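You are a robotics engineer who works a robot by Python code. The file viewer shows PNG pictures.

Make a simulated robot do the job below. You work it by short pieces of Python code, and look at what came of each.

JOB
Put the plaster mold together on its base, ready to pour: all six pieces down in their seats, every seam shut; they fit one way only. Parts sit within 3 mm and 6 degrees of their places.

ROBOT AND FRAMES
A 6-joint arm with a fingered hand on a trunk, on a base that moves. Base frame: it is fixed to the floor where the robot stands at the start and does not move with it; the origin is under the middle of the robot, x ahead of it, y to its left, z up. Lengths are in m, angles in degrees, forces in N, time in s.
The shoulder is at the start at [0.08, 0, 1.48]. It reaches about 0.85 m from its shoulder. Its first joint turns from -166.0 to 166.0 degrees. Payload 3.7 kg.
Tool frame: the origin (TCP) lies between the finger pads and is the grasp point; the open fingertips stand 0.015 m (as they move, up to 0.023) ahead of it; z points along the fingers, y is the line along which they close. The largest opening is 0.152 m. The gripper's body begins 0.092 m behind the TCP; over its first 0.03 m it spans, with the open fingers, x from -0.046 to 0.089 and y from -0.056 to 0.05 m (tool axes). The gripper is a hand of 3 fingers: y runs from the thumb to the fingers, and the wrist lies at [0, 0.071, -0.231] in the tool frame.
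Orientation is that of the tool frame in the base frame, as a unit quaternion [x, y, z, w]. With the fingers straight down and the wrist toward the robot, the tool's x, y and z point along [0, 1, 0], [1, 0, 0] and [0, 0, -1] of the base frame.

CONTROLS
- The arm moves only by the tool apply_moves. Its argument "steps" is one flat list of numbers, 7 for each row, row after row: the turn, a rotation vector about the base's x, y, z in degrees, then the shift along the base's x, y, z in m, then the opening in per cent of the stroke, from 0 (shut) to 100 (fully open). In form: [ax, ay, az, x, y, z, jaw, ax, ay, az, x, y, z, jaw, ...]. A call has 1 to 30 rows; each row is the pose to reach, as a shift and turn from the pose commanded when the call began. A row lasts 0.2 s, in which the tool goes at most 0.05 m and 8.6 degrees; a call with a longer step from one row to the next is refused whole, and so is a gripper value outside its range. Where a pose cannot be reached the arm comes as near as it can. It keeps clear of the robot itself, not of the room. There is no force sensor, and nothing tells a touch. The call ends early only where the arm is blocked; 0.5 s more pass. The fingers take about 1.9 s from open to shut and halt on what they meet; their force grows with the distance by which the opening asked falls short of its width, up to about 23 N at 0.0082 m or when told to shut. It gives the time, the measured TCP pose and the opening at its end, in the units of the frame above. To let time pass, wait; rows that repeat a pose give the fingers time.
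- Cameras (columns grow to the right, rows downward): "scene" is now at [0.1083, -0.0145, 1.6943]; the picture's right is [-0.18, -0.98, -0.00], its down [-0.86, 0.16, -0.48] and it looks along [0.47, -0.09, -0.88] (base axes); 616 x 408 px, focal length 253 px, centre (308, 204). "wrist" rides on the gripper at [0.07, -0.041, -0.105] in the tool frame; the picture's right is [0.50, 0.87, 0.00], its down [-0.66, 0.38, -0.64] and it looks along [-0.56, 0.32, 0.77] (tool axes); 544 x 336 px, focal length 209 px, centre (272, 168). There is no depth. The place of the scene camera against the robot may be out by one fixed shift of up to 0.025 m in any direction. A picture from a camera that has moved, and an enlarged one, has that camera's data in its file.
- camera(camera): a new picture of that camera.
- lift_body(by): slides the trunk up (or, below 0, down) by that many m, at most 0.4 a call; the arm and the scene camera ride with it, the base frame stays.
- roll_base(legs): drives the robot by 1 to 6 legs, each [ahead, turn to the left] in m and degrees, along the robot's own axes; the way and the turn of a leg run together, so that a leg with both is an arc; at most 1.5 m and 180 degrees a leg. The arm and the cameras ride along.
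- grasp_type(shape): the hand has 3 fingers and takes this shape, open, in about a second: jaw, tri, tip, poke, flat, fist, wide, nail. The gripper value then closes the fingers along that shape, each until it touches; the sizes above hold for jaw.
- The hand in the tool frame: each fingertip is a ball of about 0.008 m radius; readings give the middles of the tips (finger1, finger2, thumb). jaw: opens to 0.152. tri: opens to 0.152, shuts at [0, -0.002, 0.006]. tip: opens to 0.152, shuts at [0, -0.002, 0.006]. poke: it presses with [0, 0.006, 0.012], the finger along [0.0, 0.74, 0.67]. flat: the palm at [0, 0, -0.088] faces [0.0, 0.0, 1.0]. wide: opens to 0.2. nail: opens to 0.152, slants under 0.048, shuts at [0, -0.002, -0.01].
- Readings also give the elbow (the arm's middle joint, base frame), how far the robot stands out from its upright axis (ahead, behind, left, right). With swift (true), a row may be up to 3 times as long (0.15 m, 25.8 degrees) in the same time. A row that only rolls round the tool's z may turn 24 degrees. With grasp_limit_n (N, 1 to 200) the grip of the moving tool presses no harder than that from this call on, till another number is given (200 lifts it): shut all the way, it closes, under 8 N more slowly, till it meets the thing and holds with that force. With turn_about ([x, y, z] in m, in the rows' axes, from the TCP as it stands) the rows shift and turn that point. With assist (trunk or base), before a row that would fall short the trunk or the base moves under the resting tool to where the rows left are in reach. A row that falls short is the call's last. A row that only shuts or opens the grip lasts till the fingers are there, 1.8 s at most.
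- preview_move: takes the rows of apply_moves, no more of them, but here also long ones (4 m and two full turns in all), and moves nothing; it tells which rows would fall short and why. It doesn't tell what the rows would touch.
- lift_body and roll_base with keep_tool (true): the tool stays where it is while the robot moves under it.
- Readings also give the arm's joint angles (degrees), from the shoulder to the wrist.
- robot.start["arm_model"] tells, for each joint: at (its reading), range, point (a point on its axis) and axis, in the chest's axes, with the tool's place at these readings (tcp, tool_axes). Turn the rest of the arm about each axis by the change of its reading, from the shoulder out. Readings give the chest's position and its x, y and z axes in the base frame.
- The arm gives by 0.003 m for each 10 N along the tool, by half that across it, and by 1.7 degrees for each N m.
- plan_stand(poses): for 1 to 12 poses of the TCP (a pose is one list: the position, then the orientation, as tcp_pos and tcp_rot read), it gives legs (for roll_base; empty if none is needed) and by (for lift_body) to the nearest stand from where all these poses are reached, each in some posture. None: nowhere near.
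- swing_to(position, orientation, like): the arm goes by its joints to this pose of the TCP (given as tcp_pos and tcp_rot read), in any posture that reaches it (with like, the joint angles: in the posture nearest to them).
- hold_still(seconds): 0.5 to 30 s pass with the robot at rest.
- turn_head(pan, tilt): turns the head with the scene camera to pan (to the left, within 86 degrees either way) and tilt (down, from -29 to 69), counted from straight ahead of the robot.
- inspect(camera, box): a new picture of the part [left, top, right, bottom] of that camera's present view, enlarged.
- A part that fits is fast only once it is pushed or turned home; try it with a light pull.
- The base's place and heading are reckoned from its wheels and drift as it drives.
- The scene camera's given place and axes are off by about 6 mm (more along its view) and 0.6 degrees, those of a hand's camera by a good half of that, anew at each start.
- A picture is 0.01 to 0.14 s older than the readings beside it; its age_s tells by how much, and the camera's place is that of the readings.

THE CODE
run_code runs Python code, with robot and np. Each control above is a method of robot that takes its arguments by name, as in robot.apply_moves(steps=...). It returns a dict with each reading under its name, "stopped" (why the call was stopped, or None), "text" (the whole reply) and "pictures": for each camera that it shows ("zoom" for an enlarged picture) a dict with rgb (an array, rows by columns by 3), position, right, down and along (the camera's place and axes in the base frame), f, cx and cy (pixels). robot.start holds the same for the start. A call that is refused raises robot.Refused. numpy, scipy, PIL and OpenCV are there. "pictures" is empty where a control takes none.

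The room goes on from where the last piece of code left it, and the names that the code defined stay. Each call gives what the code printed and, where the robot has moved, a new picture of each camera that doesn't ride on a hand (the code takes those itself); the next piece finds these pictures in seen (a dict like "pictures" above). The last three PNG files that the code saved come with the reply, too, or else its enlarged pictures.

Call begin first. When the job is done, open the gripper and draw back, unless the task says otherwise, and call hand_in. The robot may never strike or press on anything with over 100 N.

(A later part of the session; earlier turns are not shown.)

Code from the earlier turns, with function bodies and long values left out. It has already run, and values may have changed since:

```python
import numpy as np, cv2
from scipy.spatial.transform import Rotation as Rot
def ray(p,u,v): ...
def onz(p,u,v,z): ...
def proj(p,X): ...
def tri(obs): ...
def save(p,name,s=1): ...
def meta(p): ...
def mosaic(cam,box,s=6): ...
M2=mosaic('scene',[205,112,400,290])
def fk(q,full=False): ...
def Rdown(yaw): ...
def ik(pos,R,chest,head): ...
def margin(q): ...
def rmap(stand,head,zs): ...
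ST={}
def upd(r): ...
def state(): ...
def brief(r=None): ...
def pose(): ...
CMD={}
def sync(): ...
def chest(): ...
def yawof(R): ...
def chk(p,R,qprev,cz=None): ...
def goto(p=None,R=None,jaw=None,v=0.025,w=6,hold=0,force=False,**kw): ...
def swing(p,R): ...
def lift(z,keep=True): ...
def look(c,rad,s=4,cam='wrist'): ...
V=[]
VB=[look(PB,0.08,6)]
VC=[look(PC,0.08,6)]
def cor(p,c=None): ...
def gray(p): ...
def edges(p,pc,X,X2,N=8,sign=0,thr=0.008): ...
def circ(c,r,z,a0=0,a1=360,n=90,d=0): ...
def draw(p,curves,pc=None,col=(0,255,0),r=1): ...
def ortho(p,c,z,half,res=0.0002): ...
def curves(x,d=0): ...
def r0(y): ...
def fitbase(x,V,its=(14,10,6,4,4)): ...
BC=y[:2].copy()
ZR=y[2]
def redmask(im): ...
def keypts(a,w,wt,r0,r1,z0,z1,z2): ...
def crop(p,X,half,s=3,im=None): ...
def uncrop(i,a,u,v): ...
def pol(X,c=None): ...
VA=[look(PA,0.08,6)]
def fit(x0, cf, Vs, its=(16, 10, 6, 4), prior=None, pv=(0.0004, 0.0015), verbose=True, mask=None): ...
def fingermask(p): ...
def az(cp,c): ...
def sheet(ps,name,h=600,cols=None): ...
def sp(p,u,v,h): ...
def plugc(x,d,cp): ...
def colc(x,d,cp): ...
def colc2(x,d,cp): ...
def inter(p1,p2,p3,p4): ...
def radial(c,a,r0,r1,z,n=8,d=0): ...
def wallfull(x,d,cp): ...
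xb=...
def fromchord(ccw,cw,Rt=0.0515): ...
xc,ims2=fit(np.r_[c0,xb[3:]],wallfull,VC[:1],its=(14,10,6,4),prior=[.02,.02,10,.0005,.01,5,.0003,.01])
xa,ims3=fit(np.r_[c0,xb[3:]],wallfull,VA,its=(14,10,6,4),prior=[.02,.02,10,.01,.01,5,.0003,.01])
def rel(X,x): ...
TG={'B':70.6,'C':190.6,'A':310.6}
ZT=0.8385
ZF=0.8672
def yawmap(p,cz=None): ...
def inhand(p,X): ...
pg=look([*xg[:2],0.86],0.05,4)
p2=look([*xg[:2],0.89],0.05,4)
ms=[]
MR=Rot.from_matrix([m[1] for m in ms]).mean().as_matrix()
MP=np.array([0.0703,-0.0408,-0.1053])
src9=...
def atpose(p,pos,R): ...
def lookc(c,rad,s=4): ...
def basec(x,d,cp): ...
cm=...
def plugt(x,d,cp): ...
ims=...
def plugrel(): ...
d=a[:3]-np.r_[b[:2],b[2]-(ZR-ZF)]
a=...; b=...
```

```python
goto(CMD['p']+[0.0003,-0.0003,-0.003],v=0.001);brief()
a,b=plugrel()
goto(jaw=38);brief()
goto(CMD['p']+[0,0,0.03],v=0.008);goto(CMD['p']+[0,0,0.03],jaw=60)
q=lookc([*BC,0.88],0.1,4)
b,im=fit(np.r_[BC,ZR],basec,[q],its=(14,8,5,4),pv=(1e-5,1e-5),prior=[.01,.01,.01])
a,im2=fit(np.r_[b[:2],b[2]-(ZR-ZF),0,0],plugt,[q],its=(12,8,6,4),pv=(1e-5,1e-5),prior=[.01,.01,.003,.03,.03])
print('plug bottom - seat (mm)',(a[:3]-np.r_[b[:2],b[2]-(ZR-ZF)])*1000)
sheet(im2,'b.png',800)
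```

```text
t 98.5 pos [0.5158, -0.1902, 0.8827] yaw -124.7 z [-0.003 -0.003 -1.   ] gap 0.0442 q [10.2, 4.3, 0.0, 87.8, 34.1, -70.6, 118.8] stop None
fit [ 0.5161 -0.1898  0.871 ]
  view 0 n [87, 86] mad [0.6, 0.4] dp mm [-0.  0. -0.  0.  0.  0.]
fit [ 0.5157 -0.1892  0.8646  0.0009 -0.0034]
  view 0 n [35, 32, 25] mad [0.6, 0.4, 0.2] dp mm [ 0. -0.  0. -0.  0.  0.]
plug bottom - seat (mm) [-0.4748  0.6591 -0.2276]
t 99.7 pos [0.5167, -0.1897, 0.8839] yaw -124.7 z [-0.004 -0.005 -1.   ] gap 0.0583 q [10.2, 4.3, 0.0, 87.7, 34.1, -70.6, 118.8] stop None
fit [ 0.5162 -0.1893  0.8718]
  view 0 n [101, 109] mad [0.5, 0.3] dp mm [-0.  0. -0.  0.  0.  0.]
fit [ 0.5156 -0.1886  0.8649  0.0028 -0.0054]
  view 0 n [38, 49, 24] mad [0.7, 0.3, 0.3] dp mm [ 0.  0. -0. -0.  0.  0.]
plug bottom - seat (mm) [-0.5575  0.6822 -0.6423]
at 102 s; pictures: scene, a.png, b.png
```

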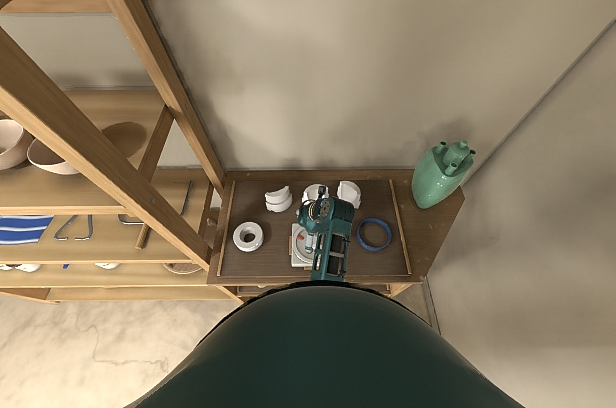

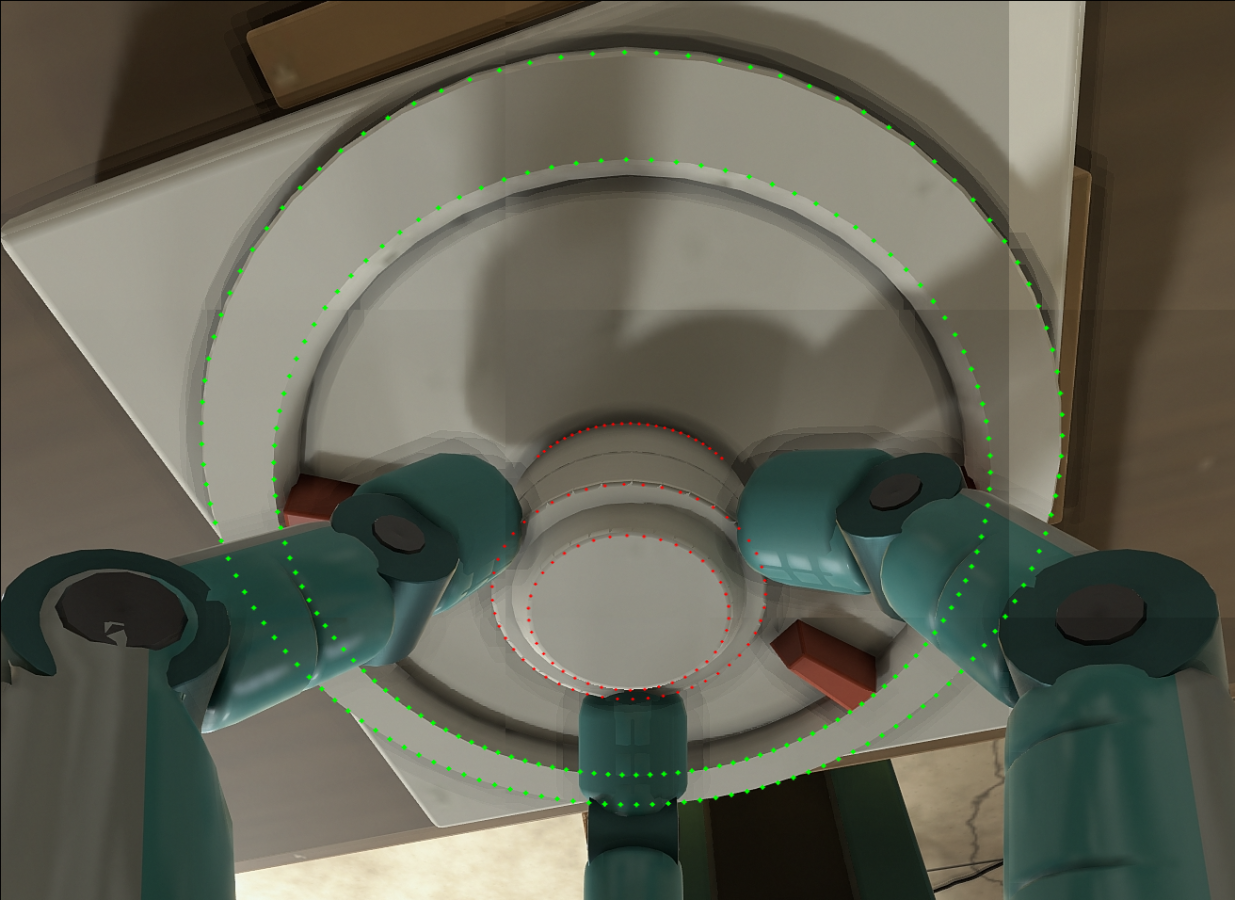

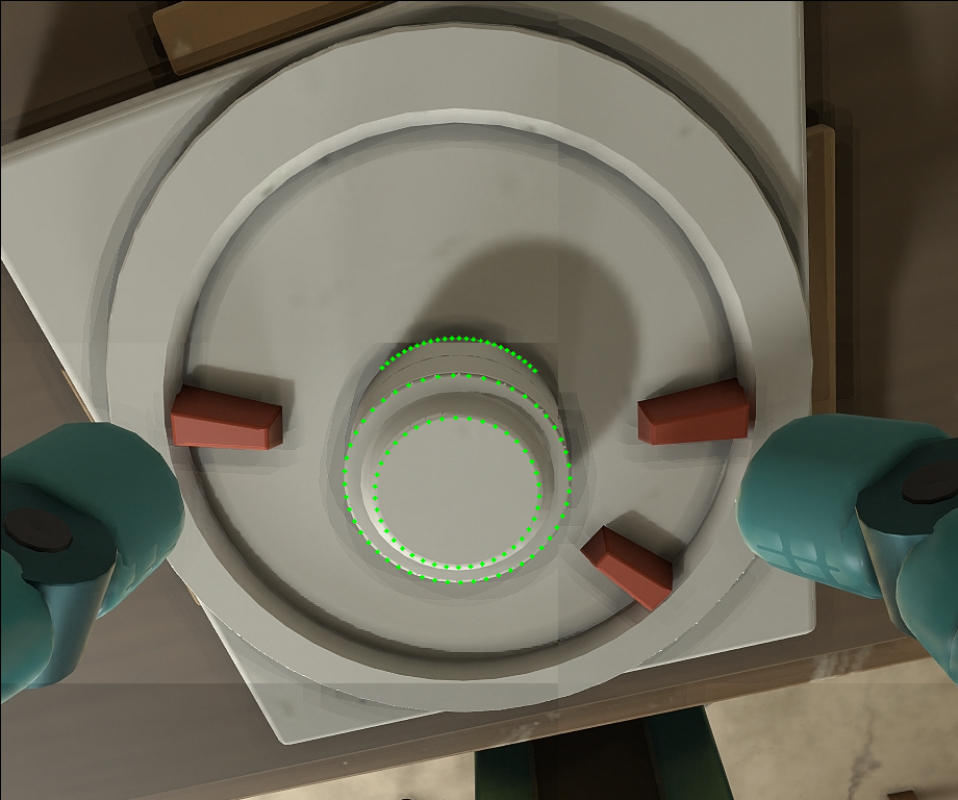

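```python
RG_=0.046
def gpos(c,phi,dl,z,off=0): 
    return np.array([c[0]+RG_*np.cos(np.radians(phi+dl))+off*np.cos(np.radians(phi)),c[1]+RG_*np.sin(np.radians(phi+dl))+off*np.sin(np.radians(phi)),z])
def mg(p,yaw,cz):
    c,h=chest();c=list(c);c[2]=cz
    s=[q for q in ik(p,Rdown(yaw).as_matrix(),c,h) if q[5]<0]
    return (round(margin(s[0]),1)) if s else None
for k,phi in TG.items():
    for dl in (-20,-15,-10,-5,5,10,15,20):
        print(k,dl,[(round(y),[mg(gpos(BC,phi,dl,z),y,cz) for z,cz in ((0.955,1.478),(0.985,1.478),(0.955,1.42))]) for y in (70.6+dl,190.6+dl,310.6+dl)])
def onplane(v,c,a):
    p,u,vv=v;o,d=ray(p,u,vv);n=np.array([-np.sin(np.radians(a)),np.cos(np.radians(a)),0]);X=o+d*((np.r_[c[:2],0]-o)@n)/(d@n)
    return round(float(np.linalg.norm(X[:2]-c[:2])),4),round(float(X[2]),4)
print([onplane(sp(VC[1],u-613,v-600,600),xc,xc[2]+59.65) for u,v in ((705,823),(775,878),(779,899),(735,930),(757,953),(795,965),(830,991))])
cBs=fromchord(onz(M2,436,228,0.9325),onz(M2,573,150,0.9325));print(cBs)
print([onplane((M2,u,v),cBs,cBs[2]+59.65) for u,v in ((440,365),(429,294),(439,293),(436,228),(457,225),(461,250),(470,280),(487,310),(499,332),(502,357))])
```

```text
B -20 [(51, [np.float64(-12.4), np.float64(-18.1), np.float64(-23.1)]), (171, [np.float64(19.3), np.float64(17.3), np.float64(15.6)]), (291, [np.float64(5.9), np.float64(1.2), np.float64(-2.9)])]
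B -15 [(56, [np.float64(-11.4), np.float64(-17.0), np.float64(-21.7)]), (176, [np.float64(14.0), np.float64(12.3), np.float64(10.9)]), (296, [np.float64(3.4), np.float64(-1.4), np.float64(-5.4)])]
B -10 [(61, [np.float64(-10.2), np.float64(-15.6), np.float64(-20.2)]), (181, [np.float64(8.5), np.float64(7.2), np.float64(6.1)]), (301, [np.float64(0.8), np.float64(-3.9), np.float64(-8.0)])]
B -5 [(66, [np.float64(-8.9), np.float64(-14.2), np.float64(-18.6)]), (186, [np.float64(2.8), np.float64(1.9), np.float64(1.2)]), (306, [np.float64(-1.7), np.float64(-6.5), np.float64(-10.6)])]
B 5 [(76, [np.float64(-5.9), np.float64(-10.8), np.float64(-15.1)]), (196, [np.float64(-7.0), np.float64(-7.1), np.float64(-7.2)]), (316, [np.float64(-6.5), np.float64(-11.5), np.float64(-15.8)])]
B 10 [(81, [np.float64(-4.1), np.float64(-8.9), np.float64(-13.1)]), (201, [np.float64(-1.1), np.float64(-1.6), np.float64(-2.1)]), (321, [np.float64(-8.9), np.float64(-14.0), np.float64(-18.3)])]
B 15 [(86, [np.float64(-2.2), np.float64(-6.9), np.float64(-11.0)]), (206, [np.float64(4.9), np.float64(3.9), np.float64(3.0)]), (326, [np.float64(-11.2), np.float64(-16.4), np.float64(-20.8)])]
B 20 [(91, [np.float64(-0.1), np.float64(-4.8), np.float64(-8.9)]), (211, [np.float64(10.8), np.float64(9.3), np.float64(8.0)]), (331, [np.float64(-13.4), np.float64(-18.7), np.float64(-23.3)])]
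C -20 [(51, [np.float64(-20.1), np.float64(-25.5), np.float64(-30.1)]), (171, [np.float64(17.8), np.float64(15.8), np.float64(13.9)]), (291, [np.float64(-1.1), np.float64(-5.7), np.float64(-9.8)])]
C -15 [(56, [np.float64(-18.1), np.float64(-23.2), np.float64(-27.7)]), (176, [np.float64(10.9), np.float64(9.4), np.float64(8.0)]), (296, [np.float64(-4.2), np.float64(-8.8), np.float64(-12.9)])]
C -10 [(61, [np.float64(-15.8), np.float64(-20.8), np.float64(-25.2)]), (181, [np.float64(3.8), np.float64(2.8), np.float64(2.0)]), (301, [np.float64(-7.2), np.float64(-11.9), np.float64(-16.0)])]
C -5 [(66, [np.float64(-13.3), np.float64(-18.2), np.float64(-22.4)]), (186, [np.float64(-3.5), np.float64(-3.9), np.float64(-4.2)]), (306, [np.float64(-10.1), np.float64(-14.9), np.float64(-19.0)])]
C 5 [(76, [np.float64(-7.8), np.float64(-12.5), np.float64(-16.6)]), (196, [np.float64(2.4), np.float64(1.5), np.float64(0.8)]), (316, [np.float64(-15.3), np.float64(-20.3), np.float64(-24.6)])]
C 10 [(81, [np.float64(-4.8), np.float64(-9.4), np.float64(-13.5)]), (201, [np.float64(9.6), np.float64(8.1), np.float64(6.9)]), (321, [np.float64(-17.7), np.float64(-22.8), np.float64(-27.2)])]
C 15 [(86, [np.float64(-1.7), np.float64(-6.3), np.float64(-10.4)]), (206, [np.float64(16.5), np.float64(14.5), np.float64(12.8)]), (326, [np.float64(-19.8), np.float64(-25.0), np.float64(-29.7)])]
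C 20 [(91, [np.float64(1.5), np.float64(-3.1), np.float64(-7.2)]), (211, [np.float64(23.0), np.float64(20.6), np.float64(18.5)]), (331, [np.float64(-21.6), np.float64(-27.1), np.float64(-31.8)])]
A -20 [(51, [np.float64(-11.6), np.float64(-16.8), np.float64(-21.3)]), (171, [np.float64(6.0), np.float64(4.9), np.float64(4.0)]), (291, [np.float64(-1.8), np.float64(-6.5), np.float64(-10.6)])]
A -15 [(56, [np.float64(-9.3), np.float64(-14.4), np.float64(-18.8)]), (176, [np.float64(0.1), np.float64(-0.6), np.float64(-1.1)]), (296, [np.float64(-3.7), np.float64(-8.6), np.float64(-12.7)])]
A -10 [(61, [np.float64(-7.0), np.float64(-12.0), np.float64(-16.3)]), (181, [np.float64(-5.9), np.float64(-6.0), np.float64(-6.2)]), (301, [np.float64(-5.5), np.float64(-10.5), np.float64(-14.7)])]
A -5 [(66, [np.float64(-4.6), np.float64(-9.5), np.float64(-13.7)]), (186, [np.float64(-4.2), np.float64(-4.5), np.float64(-4.8)]), (306, [np.float64(-7.2), np.float64(-12.2), np.float64(-16.6)])]
A 5 [(76, [np.float64(0.3), np.float64(-4.4), np.float64(-8.5)]), (196, [np.float64(7.3), np.float64(6.2), np.float64(5.1)]), (316, [np.float64(-10.0), np.float64(-15.4), np.float64(-20.0)])]
A 10 [(81, [np.float64(2.9), np.float64(-1.8), np.float64(-5.9)]), (201, [np.float64(12.9), np.float64(11.3), np.float64(10.0)]), (321, [np.float64(-11.2), np.float64(-16.7), np.float64(-21.5)])]
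A 15 [(86, [np.float64(5.4), np.float64(0.7), np.float64(-3.4)]), (206, [np.float64(18.3), np.float64(16.4), np.float64(14.7)]), (326, [np.float64(-12.2), np.float64(-17.9), np.float64(-22.8)])]
A 20 [(91, [np.float64(8.0), np.float64(3.3), np.float64(-0.8)]), (211, [np.float64(23.5), np.float64(21.2), np.float64(19.2)]), (331, [np.float64(-13.1), np.float64(-19.0), np.float64(-24.0)])]
[(0.0593, 0.8419), (0.0599, 0.8969), (0.0541, 0.896), (0.0246, 0.8416), (0.0246, 0.861), (0.0357, 0.896), (0.0385, 0.9185)]
[ 0.6634 -0.1896 20.7489]
[(0.0587, 0.8334), (0.0591, 0.8881), (0.054, 0.8878), (0.0511, 0.9324), (0.0406, 0.9326), (0.0401, 0.9157), (0.0373, 0.8942), (0.0301, 0.8708), (0.0248, 0.8529), (0.0245, 0.833)]
at 102 s; pictures: none, as the robot has not moved
```

```python
src10='''
from scipy.interpolate import PchipInterpolator as PCH
def mosaic(cam,box,s=6):
    W,H=(616,408) if cam=='scene' else (544,336)
    tw,th=W/s,H/s
    l,t,r,b=box
    ref=robot.camera(camera=cam)['pictures'][cam]
    out=np.zeros((int((b-t)*s),int((r-l)*s),3),np.uint8)
    P=dict(f=ref['f']*s,cx=(W/2-l)*s,cy=(H/2-t)*s)
    for k in ('position','right','down','along'): P[k]=np.array(ref[k])
    nx=int(np.ceil((r-l)/(tw-2)));ny=int(np.ceil((b-t)/(th-2)))
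    K=np.array([[P['f'],0,P['cx']-.5],[0,P['f'],P['cy']-.5],[0,0,1]])
    qs=np.linspace(1,99,25)
    for j in range(ny):
        for i in range(nx):
            x0=max(0,min(l-.5+i*(tw-2),W-tw));y0=max(0,min(t-.5+j*(th-2),H-th))
            z=robot.inspect(camera=cam,box=[x0,y0,x0+tw,y0+th])['pictures']['zoom']
            im=z['rgb'].astype(np.float32);rc=ref['rgb'][int(y0):int(y0+th),int(x0):int(x0+tw)].astype(float)
            g=np.mean(np.percentile(rc.mean(2),qs))/np.mean(np.percentile(im.mean(2),qs))
            im=np.clip(im*g,0,255).astype(np.uint8)
            Kz=np.array([[z['f'],0,z['cx']-.5],[0,z['f'],z['cy']-.5],[0,0,1]])
            Hm=K@np.linalg.inv(Kz)
            w=cv2.warpPerspective(im,Hm,(out.shape[1],out.shape[0]),flags=cv2.INTER_LINEAR)
            m=cv2.warpPerspective(np.full(im.shape[:2],255,np.uint8),Hm,(out.shape[1],out.shape[0]),flags=cv2.INTER_LINEAR)==255
            out[m]=w[m]
    P['rgb']=out
    return P
HA=59.65;WRT=0.0514;WRB=0.0591;WH=0.100
_ri=PCH([0,10,18,24.5,34,39.4,45.7,52.6,60],[.0300,.0301,.0305,.0314,.0337,.0351,.0374,.0396,.0402])
rtop=lambda th:_ri(np.abs(th))
_zf=PCH([0,.02,.038,.061,.083,.1],[0,0,.36,.8,.99,1])
rin=lambda th,z:0.0242+(rtop(th)-0.0242)*_zf(z)
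def cyl(r,th,z):
    r,th,z=np.broadcast_arrays(r,th,z);return np.stack([r*np.cos(np.radians(th)),r*np.sin(np.radians(th)),z],-1)
def wallmesh(e=0.0004):
    ths=np.linspace(-HA+.5,HA-.5,17);rings=[]
    for th in ths:
        pr=[(WRB-e,e),(WRB-e,.055-e),(.054-e,.055-e),(WRT-e,WH-e)]+[(rin(th,z)+e,z) for z in (WH-e,.083,.061,.038,.02,e)]
        rings.append([cyl(r,th,z) for r,z in pr])
    Rg=np.array(rings);T=[];m=Rg.shape[1]
    for i in range(len(ths)-1):
        for j in range(m):
            k=(j+1)%m;T+=[(Rg[i,j],Rg[i+1,j],Rg[i+1,k]),(Rg[i,j],Rg[i+1,k],Rg[i,k])]
    for i in (0,-1):
        for a,b,c in ((2,3,4),(2,4,5),(2,5,6),(2,6,7),(2,7,8),(2,8,9),(2,9,0),(2,0,1)): T.append((Rg[i,a],Rg[i,b],Rg[i,c]))
    return np.array(T)
WM=wallmesh()
def cylmesh(r,z0,z1,n=24):
    a=cyl(r,np.linspace(0,360,n+1),z0);b=cyl(r,np.linspace(0,360,n+1),z1);T=[]
    for i in range(n):T+=[(a[i],a[i+1],b[i+1]),(a[i],b[i+1],b[i]),(b[i],b[i+1],[0,0,z1])]
    return np.array(T)
def hidden(X,cam,T):
    d=cam-X;e1=T[:,1]-T[:,0];e2=T[:,2]-T[:,0]
    h=np.cross(d[:,None],e2[None]);a=(e1[None]*h).sum(-1);a[np.abs(a)<1e-14]=1e-14
    s=X[:,None]-T[None,:,0];u=(s*h).sum(-1)/a;q=np.cross(s,e1[None]);v=(q*d[:,None]).sum(-1)/a;t=(q*e2[None]).sum(-1)/a
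    return ((u>=0)&(v>=0)&(u+v<=1)&(t>1e-4)&(t<1)).any(1)
NOTCH={'A':-37.3,'B':7.7,'C':37.2}
def walledges(k,d=0):
    L=lambda a,b,n:np.linspace(a,b,n)+np.sign(b-a)*d*abs(b-a)/100
    tb=L(-57,57,46);tb0=np.linspace(-57,57,46)
    E=[cyl(WRT,L(-57,57,40),WH),cyl(rtop(L(-56,56,30)),L(-56,56,30),WH),cyl(WRB,L(-57,57,30),.055),cyl(WRB,tb[np.abs(tb0-NOTCH[k])>10],0),cyl(.0242,L(-52,52,14),0)]
    for s in (-HA,HA):
        E+=[cyl(L(.0415,.050,8),s,WH),cyl(WRB,s,L(.004,.051,16)),cyl(L(.0538,.0516,14),s,L(.0585,.0965,14)),cyl(L(.026,.057,20),s,0)]
    return np.vstack(E)
def wR(x): return (Rot.from_rotvec([x[4],x[5],0])*Rot.from_euler('z',x[3],degrees=True)).as_matrix()
def wtf(x,X): return (X-[0,0,0])@wR(x).T+x[:3]
OCC={}
def occ(ex=None): return [v for k,v in OCC.items() if k!=ex]
def wallcf(k):
    E={0:walledges(k,0),0.5:walledges(k,0.5)};cache={}
    def cf(x,d,cp):
        key=(cp[0].tobytes(),cp[1].tobytes())
        if key not in cache:
            T=np.vstack([wtf(cp[1],WM.reshape(-1,3)).reshape(-1,3,3)]+occ(k))
            cache[key]=~hidden(wtf(cp[1],E[0]),cp[0],T)
        return [wtf(x,E[d][cache[key]])]
    return cf
def basecf(extra=[]):
    cache={}
    def pts(x,d): return np.vstack([circ(x,0.0740,x[2],n=120,d=d),circ(x,0.0627,x[2],n=120,d=d)])
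    def cf(x,d,cp):
        key=(cp[0].tobytes(),cp[1].tobytes())
        if key not in cache:
            O=occ()+list(extra);cache[key]=~hidden(pts(cp[1],0),cp[0],np.vstack(O)) if O else np.ones(240,bool)
        return [pts(x,d)[cache[key]]]
    return cf
def wmesh(x): return wtf(x,WM.reshape(-1,3)).reshape(-1,3,3)
def fitwall(k,x0,Vs,flat=False,its=(16,10,6,4),pv=(1e-5,1e-5),verbose=False,prior=None):
    pr=prior or ([.01,.01,.002,8,1e-4,1e-4] if flat else [.01,.01,.005,8,.05,.05])
    x,ims=fit(np.array(x0,float),wallcf(k),Vs,its=its,prior=pr,pv=pv,verbose=verbose)
    print(k,'pos',x[:3],'phi %.2f'%x[3],'tilt',np.round(np.degrees(x[4:6]),2))
    return x,ims
'''
exec(src10)
OCC['plug']=cylmesh(0.023,ZF,ZF+0.02)+np.r_[BC,0]
WX={}
WX['B'],i1=fitwall('B',[*xb[:2],ZT,xb[2],0,0],VB,verbose=True,pv=(.0004,.0015))
WX['C'],i2=fitwall('C',[*xc[:2],ZT,xc[2],0,0],VC,verbose=True,pv=(.0004,.0015))
WX['A'],i3=fitwall('A',[*xa[:2],ZT,xa[2],0,0],VA,verbose=True,pv=(.0004,.0015))
sheet(i1+i2+i3[:2],'a.png',560,3)
```

```text
fit [ 0.6639 -0.1769  0.8393 21.2535  0.0009  0.0008]
  view 0 n [161] mad [0.4] dp mm [-0.1  0.2 -0.2  0.  -0.1  0.2]
  view 1 n [207] mad [0.5] dp mm [ 0.1 -0.2  0.2  0.1 -0.1 -0.5]
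B pos [ 0.6639 -0.1769  0.8393] phi 21.25 tilt [0.05 0.04]
fit [  0.6969  -0.275    0.8386 -30.0227  -0.0004  -0.0015]
  view 0 n [159] mad [0.5] dp mm [-0.   0.1 -0.2 -0.1  0.7 -0.2]
  view 1 n [92] mad [0.3] dp mm [-0.  -0.1  0.2  0.3 -0.9  0. ]
C pos [ 0.6969 -0.275   0.8386] phi -30.02 tilt [-0.02 -0.09]
fit [   0.6846   -0.0141    0.8381 -147.5568   -0.0016    0.0038]
  view 0 n [158] mad [0.5] dp mm [ 0.4  0.4  0.2 -0.9 -0.1  0. ]
  view 1 n [156] mad [0.5] dp mm [-0.4 -0.4 -0.2  1.5  0.5 -0.4]
  view 2 n [151] mad [0.6] dp mm [ 0.  -0.3 -0.2 -0.2  0.5  0.8]
A pos [ 0.6846 -0.0141  0.8381] phi -147.56 tilt [-0.09  0.22]
at 102 s; pictures: a.png
```

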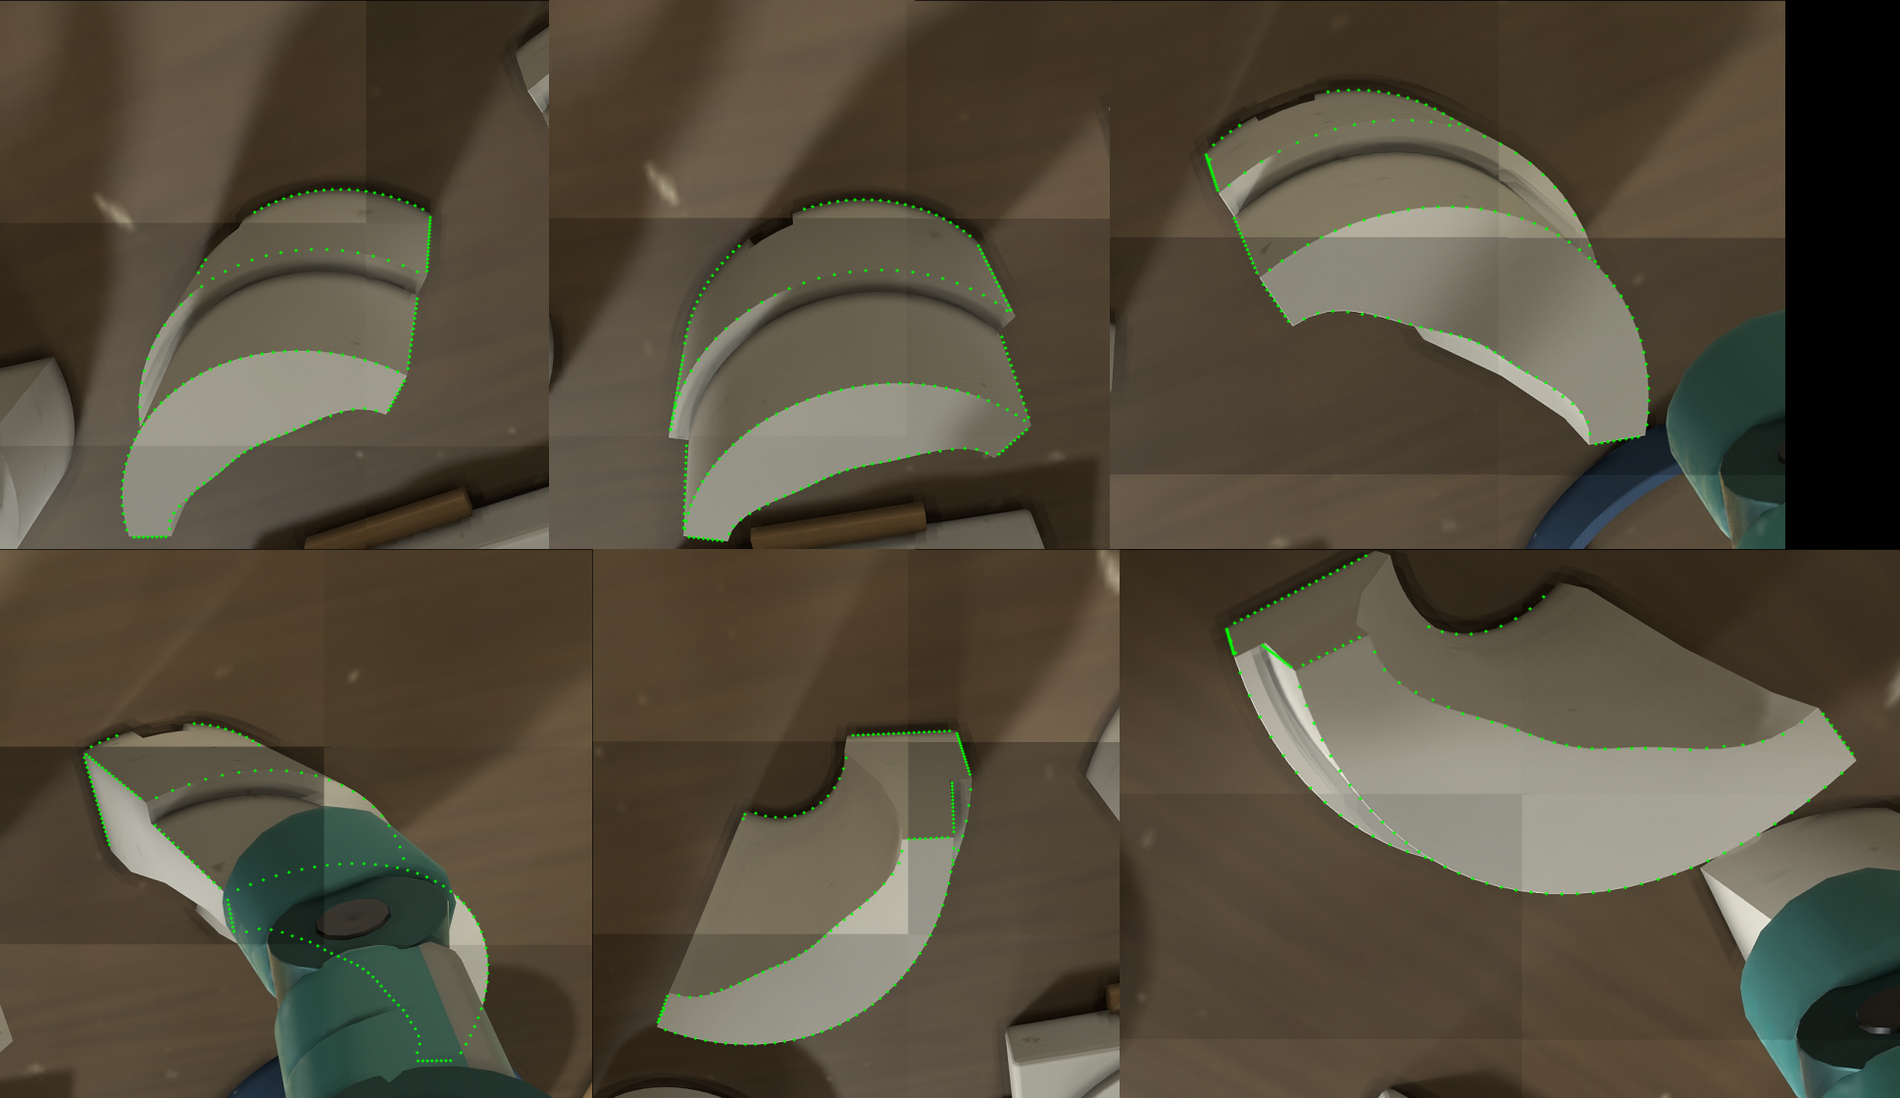

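```python
goto([0.54,-0.19,1.0],228);goto([0.56,-0.2,1.08],225,jaw=36)
swing([0.56,-0.2,1.08],152);brief()
dl=-10
g=gpos(WX['B'],WX['B'][3],dl,0.9265);yw=WX['B'][3]+dl+120;print(g,yw)
goto([0.68,-0.17,1.0],yw);brief()
lift(1.40);brief();print(ST['chest position'])
print([mg(gpos(BC,70.6,dl,z,o),180.6,1.40) for z,o in((0.955,0),(0.99,0.01))],mg(g,yw,1.40))
goto([g[0],g[1],0.972],yw,v=0.012);brief()
q=lookc(g-[0.01,0,0.035],0.085,4)
x,ims=fitwall('B',WX['B'],[q],flat=True,verbose=True)
sheet(ims,'a.png',800)
```

```text
t 110.2 pos [0.5609, -0.2005, 1.0809] yaw 151.8 z [-0.002  0.003 -1.   ] gap 0.0542 q [-2.8, 17.2, 0.0, 114.5, -24.9, -98.3, -150.5] stop None
[ 0.709  -0.168   0.9265] 131.25347354214622
t 112.0 pos [0.6803, -0.1702, 1.0012] yaw 131.3 z [-0.     0.006 -1.   ] gap 0.0542 q [-4.9, 36.9, 0.0, 61.7, -35.4, -80.1, -116.2] stop None
t 113.8 pos [0.6795, -0.1701, 1.0006] yaw 131.5 z [ 0.     0.004 -1.   ] gap 0.0542 q [-5.0, 39.2, 0.0, 74.3, -34.9, -92.2, -124.8] stop None
[0.0731, -0.2563, 1.4023]
[np.float64(5.2), np.float64(5.0)] 39.9
t 115.0 pos [0.7111, -0.1681, 0.9711] yaw 130.9 z [-0.001 -0.003 -1.   ] gap 0.0542 q [-4.6, 44.5, 0.0, 57.2, -35.6, -82.8, -118.2] stop None
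fit [ 0.6633 -0.1766  0.838  22.1619  0.0009  0.0008]
  view 0 n [142] mad [0.9] dp mm [-0.  0. -0.  0.  0.  0.]
B pos [ 0.6633 -0.1766  0.838 ] phi 22.16 tilt [0.05 0.04]
at 115 s; pictures: scene, a.png
```

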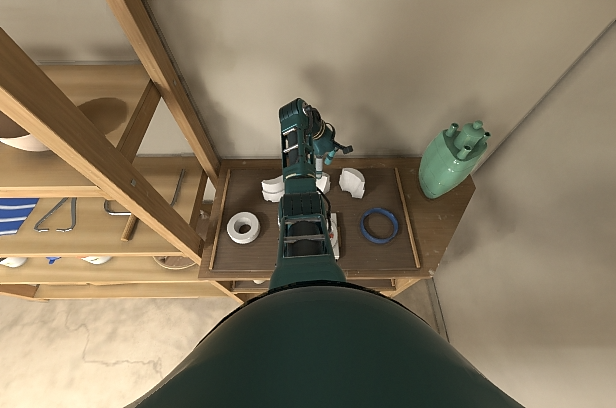

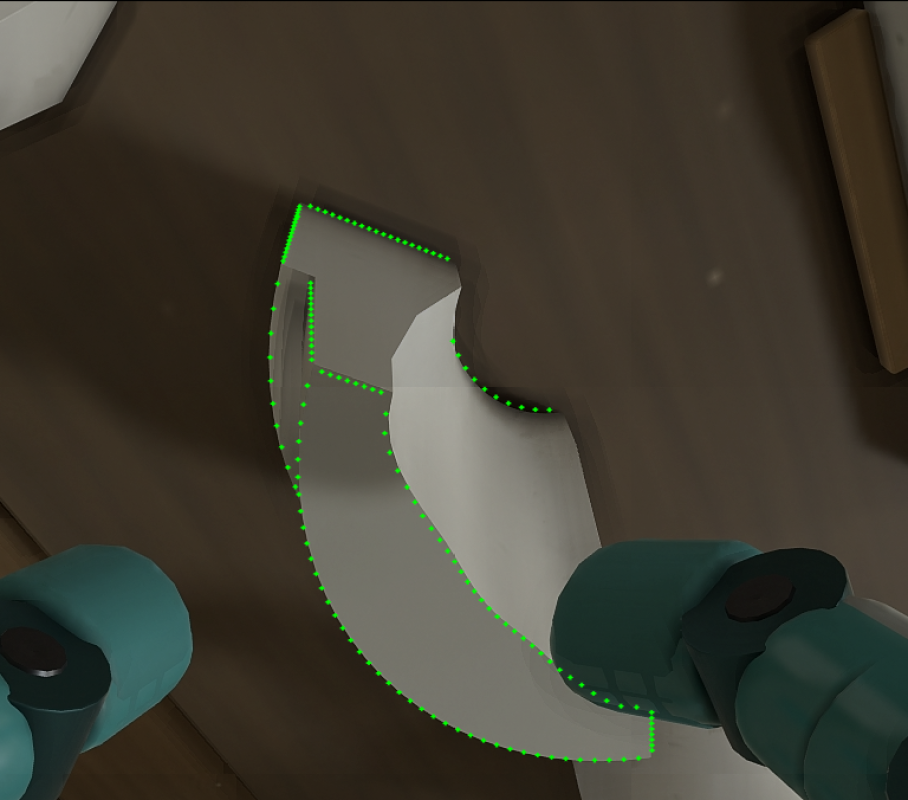

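```python
x,ims=fitwall('B',WX['B'],[q],verbose=True)
Xc=wtf(x,np.array([[0,0,.088]]))[0]
g=gpos(Xc,x[3],dl,0.9265);print(g)
goto([g[0],g[1],0.958],v=0.008);goto(g,v=0.006);brief()
q=lookc(g-[0.01,0,0.03],0.075,4)
x,ims2=fitwall('B',x,[q],verbose=True)
sheet(ims+ims2,'a.png',800)
```

```text
fit [ 0.6639 -0.1764  0.8382 21.6329  0.0047 -0.0078]
  view 0 n [147] mad [0.3] dp mm [-0.  0. -0.  0.  0.  0.]
B pos [ 0.6639 -0.1764  0.8382] phi 21.63 tilt [ 0.27 -0.44]
[ 0.7082 -0.1675  0.9265]
t 117.3 pos [0.7094, -0.168, 0.9262] yaw 130.9 z [-0.001 -0.003 -1.   ] gap 0.0542 q [-4.7, 44.5, 0.0, 47.4, -36.7, -74.9, -112.2] stop None
fit [ 0.6642 -0.1767  0.8375 21.65    0.0046 -0.007 ]
  view 0 n [127] mad [0.4] dp mm [ 0.  0. -0. -0.  0.  0.]
B pos [ 0.6642 -0.1767  0.8375] phi 21.65 tilt [ 0.26 -0.4 ]
at 117 s; pictures: scene, a.png
```

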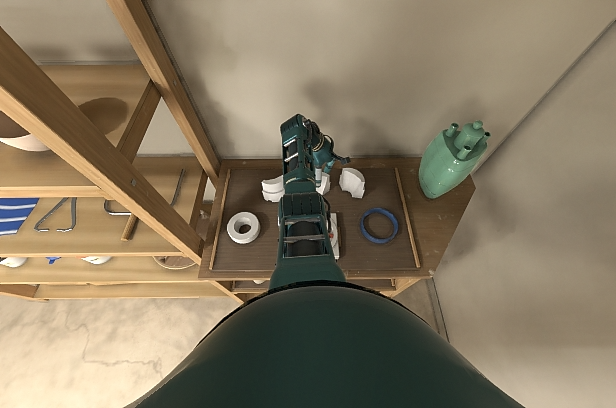

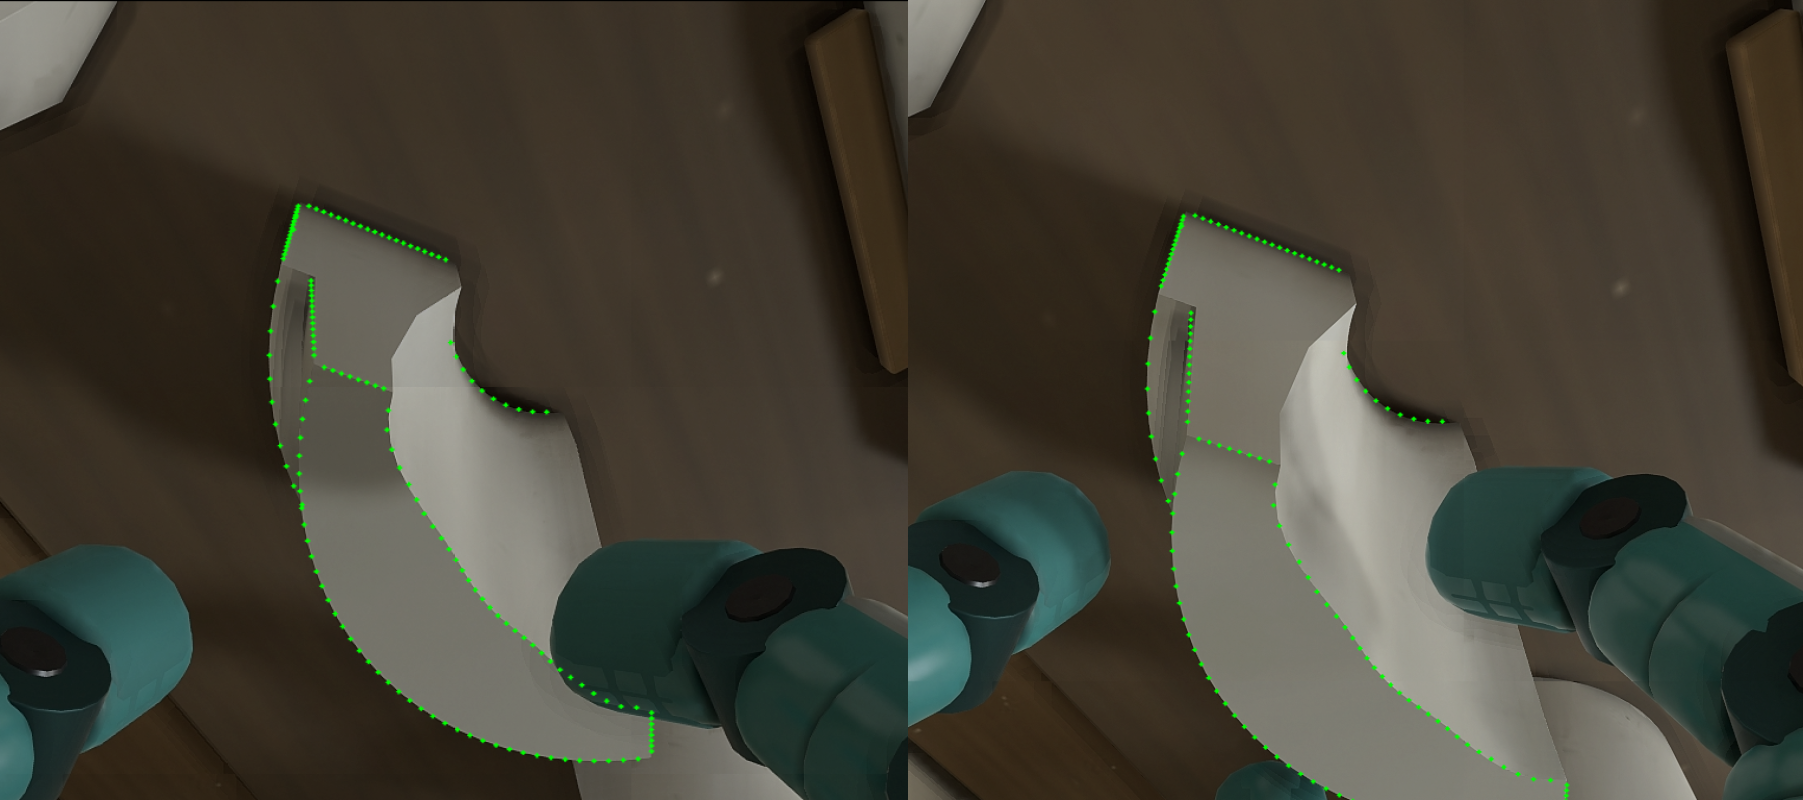

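```python
xs=x.copy()
goto(jaw=27);print(ST['finger_gap'],ST['fingertips'])
goto(jaw=0,grasp_limit_n=18,hold=2);brief();print(ST['fingertips'])
q=lookc(g-[0.01,0,0.025],0.085,4)
x,ims=fitwall('B',xs,[q],verbose=True)
def totool(x):
    Rt=CMD['R'].as_matrix();return Rt.T@(x[:3]-CMD['p']),Rt.T@wR(x)
def fromtool(h,p=None,R=None):
    Rt=(CMD['R'] if R is None else R).as_matrix();p=CMD['p'] if p is None else p
    Rw=Rt@h[1];zc=Rw[:,2];ax=np.cross([0,0,1],zc);ax=ax/ (np.linalg.norm(ax)+1e-12)*np.arccos(np.clip(zc[2],-1,1))
    Rz=Rot.from_rotvec(-ax).as_matrix()@Rw
    return np.r_[p+Rt@h[0],np.degrees(np.arctan2(Rz[1,0],Rz[0,0])),ax[:2]]
HB=totool(x)
goto(CMD['p']+[0,0,0.012],v=0.003);brief();print(ST['fingertips'])
q=lookc(CMD['p']-[0.01,0,0.025],0.085,4)
print('expected',fromtool(HB))
x,ims2=fitwall('B',fromtool(HB),[q],verbose=True)
sheet(ims+ims2,'a.png',800)
```

```text
0.0394 [[0.0234, 0.0138, 0.006], [-0.0218, 0.014, 0.0056], [0.0007, -0.0273, 0.0062]]
t 119.9 pos [0.7103, -0.1688, 0.9258] yaw 130.9 z [-0.001 -0.003 -1.   ] gap 0.024 q [-4.7, 44.5, 0.0, 47.3, -36.8, -74.8, -112.1] stop None
[[0.0197, 0.0122, 0.0062], [-0.0144, 0.0088, 0.0046], [0.0002, -0.0171, 0.0045]]
fit [ 0.6642 -0.1763  0.838  20.649   0.0089 -0.0194]
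  view 0 n [137] mad [0.4] dp mm [-0. -0.  0.  0.  0.  0.]
B pos [ 0.6642 -0.1763  0.838 ] phi 20.65 tilt [ 0.51 -1.11]
t 121.2 pos [0.7087, -0.168, 0.9357] yaw 130.9 z [-0.    -0.004 -1.   ] gap 0.0233 q [-4.7, 44.1, 0.0, 50.7, -36.4, -77.2, -113.9] stop None
[[0.0211, 0.0123, 0.0056], [-0.013, 0.0076, 0.0054], [-0.0003, -0.0156, 0.005]]
expected [ 0.6642 -0.1763  0.85   20.649   0.0089 -0.0194]
fit [ 0.6663 -0.1775  0.8488 20.8016 -0.0041 -0.0503]
  view 0 n [138] mad [0.4] dp mm [ 0.  0. -0. -0.  0.  0.]
B pos [ 0.6663 -0.1775  0.8488] phi 20.80 tilt [-0.24 -2.88]
at 121 s; pictures: scene, a.png
```

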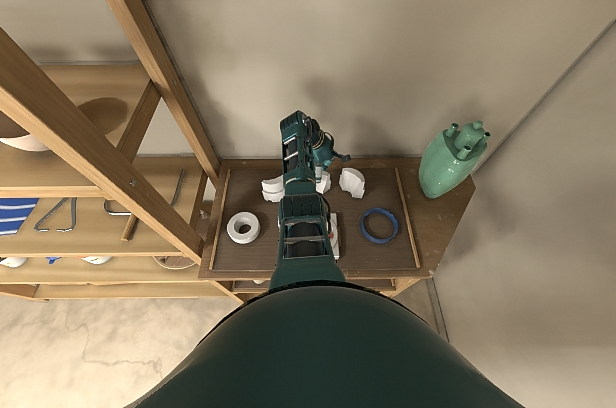

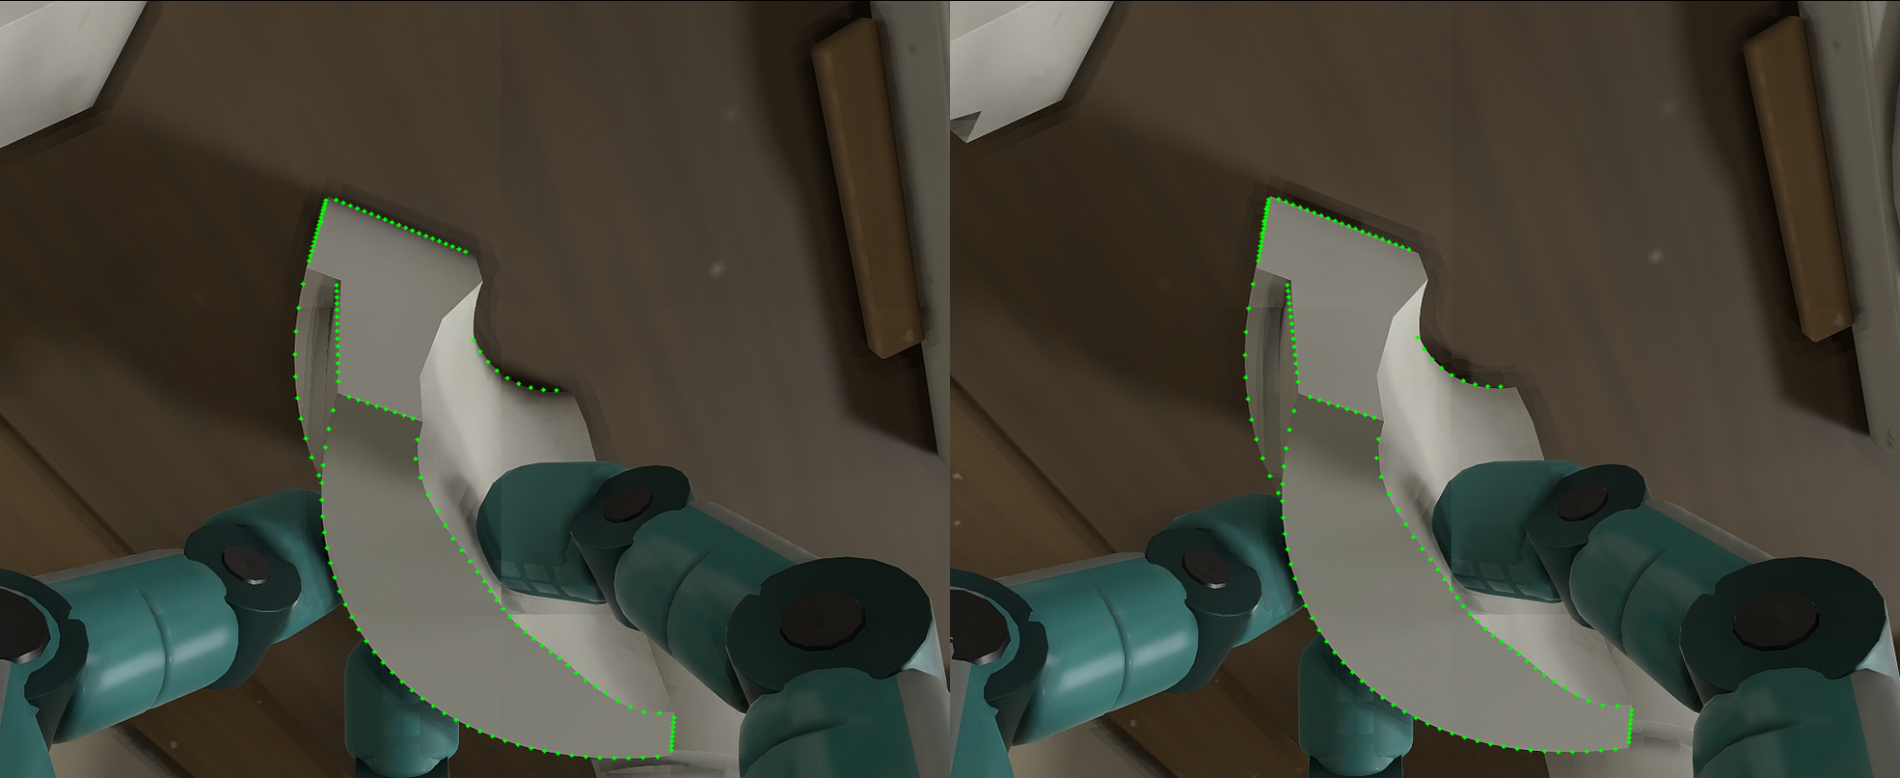

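```python
src11='''
def totool(x):
    Rt=CMD['R'].as_matrix();return Rt.T@(x[:3]-CMD['p']),Rt.T@wR(x)
def toolfor(h,x):
    Rt=wR(x)@h[1].T;return x[:3]-Rt@h[0],Rot.from_matrix(Rt)
def carry(h,x,**kw):
    p,R=toolfor(h,np.array(x,float));return goto(p,R,**kw)
def unit(a): return np.array([np.cos(np.radians(a)),np.sin(np.radians(a))])
def remeasure(k,h,name='a.png'):
    x0=fromtool(h);q=lookc(wtf(x0,np.array([[.035,0,.06]]))[0],0.095,4)
    x,ims=fitwall(k,x0,[q]);print('  shift vs expected',(x-x0)[:3]*1000,round((x[3]-x0[3]+180)%360-180,2),np.degrees(x-x0)[4:])
    sheet(ims,name,800);return totool(x)
def basefull(x,extra):
    # rim circles with tilt + key bottom inner edges
    cache={}
    def pts(x,d):
        X=np.vstack([circ([0,0],0.0740,0,n=120,d=d),circ([0,0],0.0627,0,n=120,d=d)])
        return X@Rot.from_rotvec([x[3],x[4],0]).as_matrix().T+x[:3]
    def cf(x,d,cp):
        key=(cp[0].tobytes(),cp[1].tobytes())
        if key not in cache:
            O=occ()+list(extra);cache[key]=~hidden(pts(cp[1],0),cp[0],np.vstack(O))
        return [pts(x,d)[cache[key]]]
    return cf
def relwall(k,h,name='a.png',verbose=False):
    x0=fromtool(h);q=lookc([*((BC+CMD['p'][:2])/2),0.915],0.125,4)
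    x,ims=fitwall(k,x0,[q],verbose=verbose)
    b,im=fit(np.r_[BC,ZR-0.001,0,0],basefull(None,[wmesh(x)]),[q],its=(14,8,5,4),pv=(1e-5,1e-5),prior=[.003,.003,.002,.004,.004],verbose=verbose)
    seat=np.r_[b[:2],b[2]-(ZR-ZF)];d=x[:3]-seat;e=unit(TG[k]);t=unit(TG[k]+90)
    print('base',b[:3],np.degrees(b[3:]).round(2),'| piece: radial %.1f tang %.1f up %.1f mm, dphi %.2f'%(d[:2]@e*1000,d[:2]@t*1000,d[2]*1000,(x[3]-TG[k]+180)%360-180),'tilt rel',np.degrees(x[4:6]-b[3:5]).round(2))
    q2=dict(q);q2['rgb']=ims[0];pc=cor(q)
    im2=draw(q2,basefull(None,[wmesh(x)])(b,0,(pc['position'],b)),col=(255,0,0),r=2)
    sheet([im2],name,950)
    return totool(x),seat,b,q
'''
exec(src11)
HB=totool(x)
goto(CMD['p']+[0,0,0.05],v=0.01);brief()
HB=remeasure('B',HB,'b.png')
carry(HB,[0.60,-0.18,0.902,45,0,0],v=0.012,w=4)
carry(HB,[*(BC+0.008*unit(70.6)),0.900,70.6,0,0],v=0.012,w=4);brief()
HB,seat,b,q=relwall('B',HB,verbose=True)
```

```text
t 122.7 pos [0.7095, -0.1672, 0.9887] yaw 130.9 z [ 0.001 -0.004 -1.   ] gap 0.0229 q [-4.7, 44.5, 0.0, 60.8, -35.4, -85.7, -120.1] stop None
B pos [ 0.6662 -0.1781  0.8988] phi 20.82 tilt [-0.64 -2.85]
  shift vs expected [-0.1103 -0.6521 -0.0156] 0.02 [-0.4     0.0339]
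t 126.9 pos [0.5415, -0.1405, 0.9863] yaw -179.4 z [-0.038 -0.036 -0.999] gap 0.0232 q [-9.1, 14.9, 0.0, 114.4, -12.5, -93.3, -167.5] stop None
fit [ 0.5179 -0.1827  0.902  70.8611 -0.0109  0.0211]
  view 0 n [111] mad [0.5] dp mm [-0. -0.  0.  0. -0. -0.]
B pos [ 0.5179 -0.1827  0.902 ] phi 70.86 tilt [-0.63  1.21]
fit [ 0.5166 -0.1872  0.8735  0.002   0.0009]
  view 0 n [109] mad [0.3] dp mm [ 0. -0.  0.  0.  0.  0.]
base [ 0.5166 -0.1872  0.8735] [0.11 0.05] | piece: radial 4.7 tang 0.2 up 34.7 mm, dphi 0.26 tilt rel [-0.74  1.16]
at 127 s; pictures: scene, b.png, a.png
```

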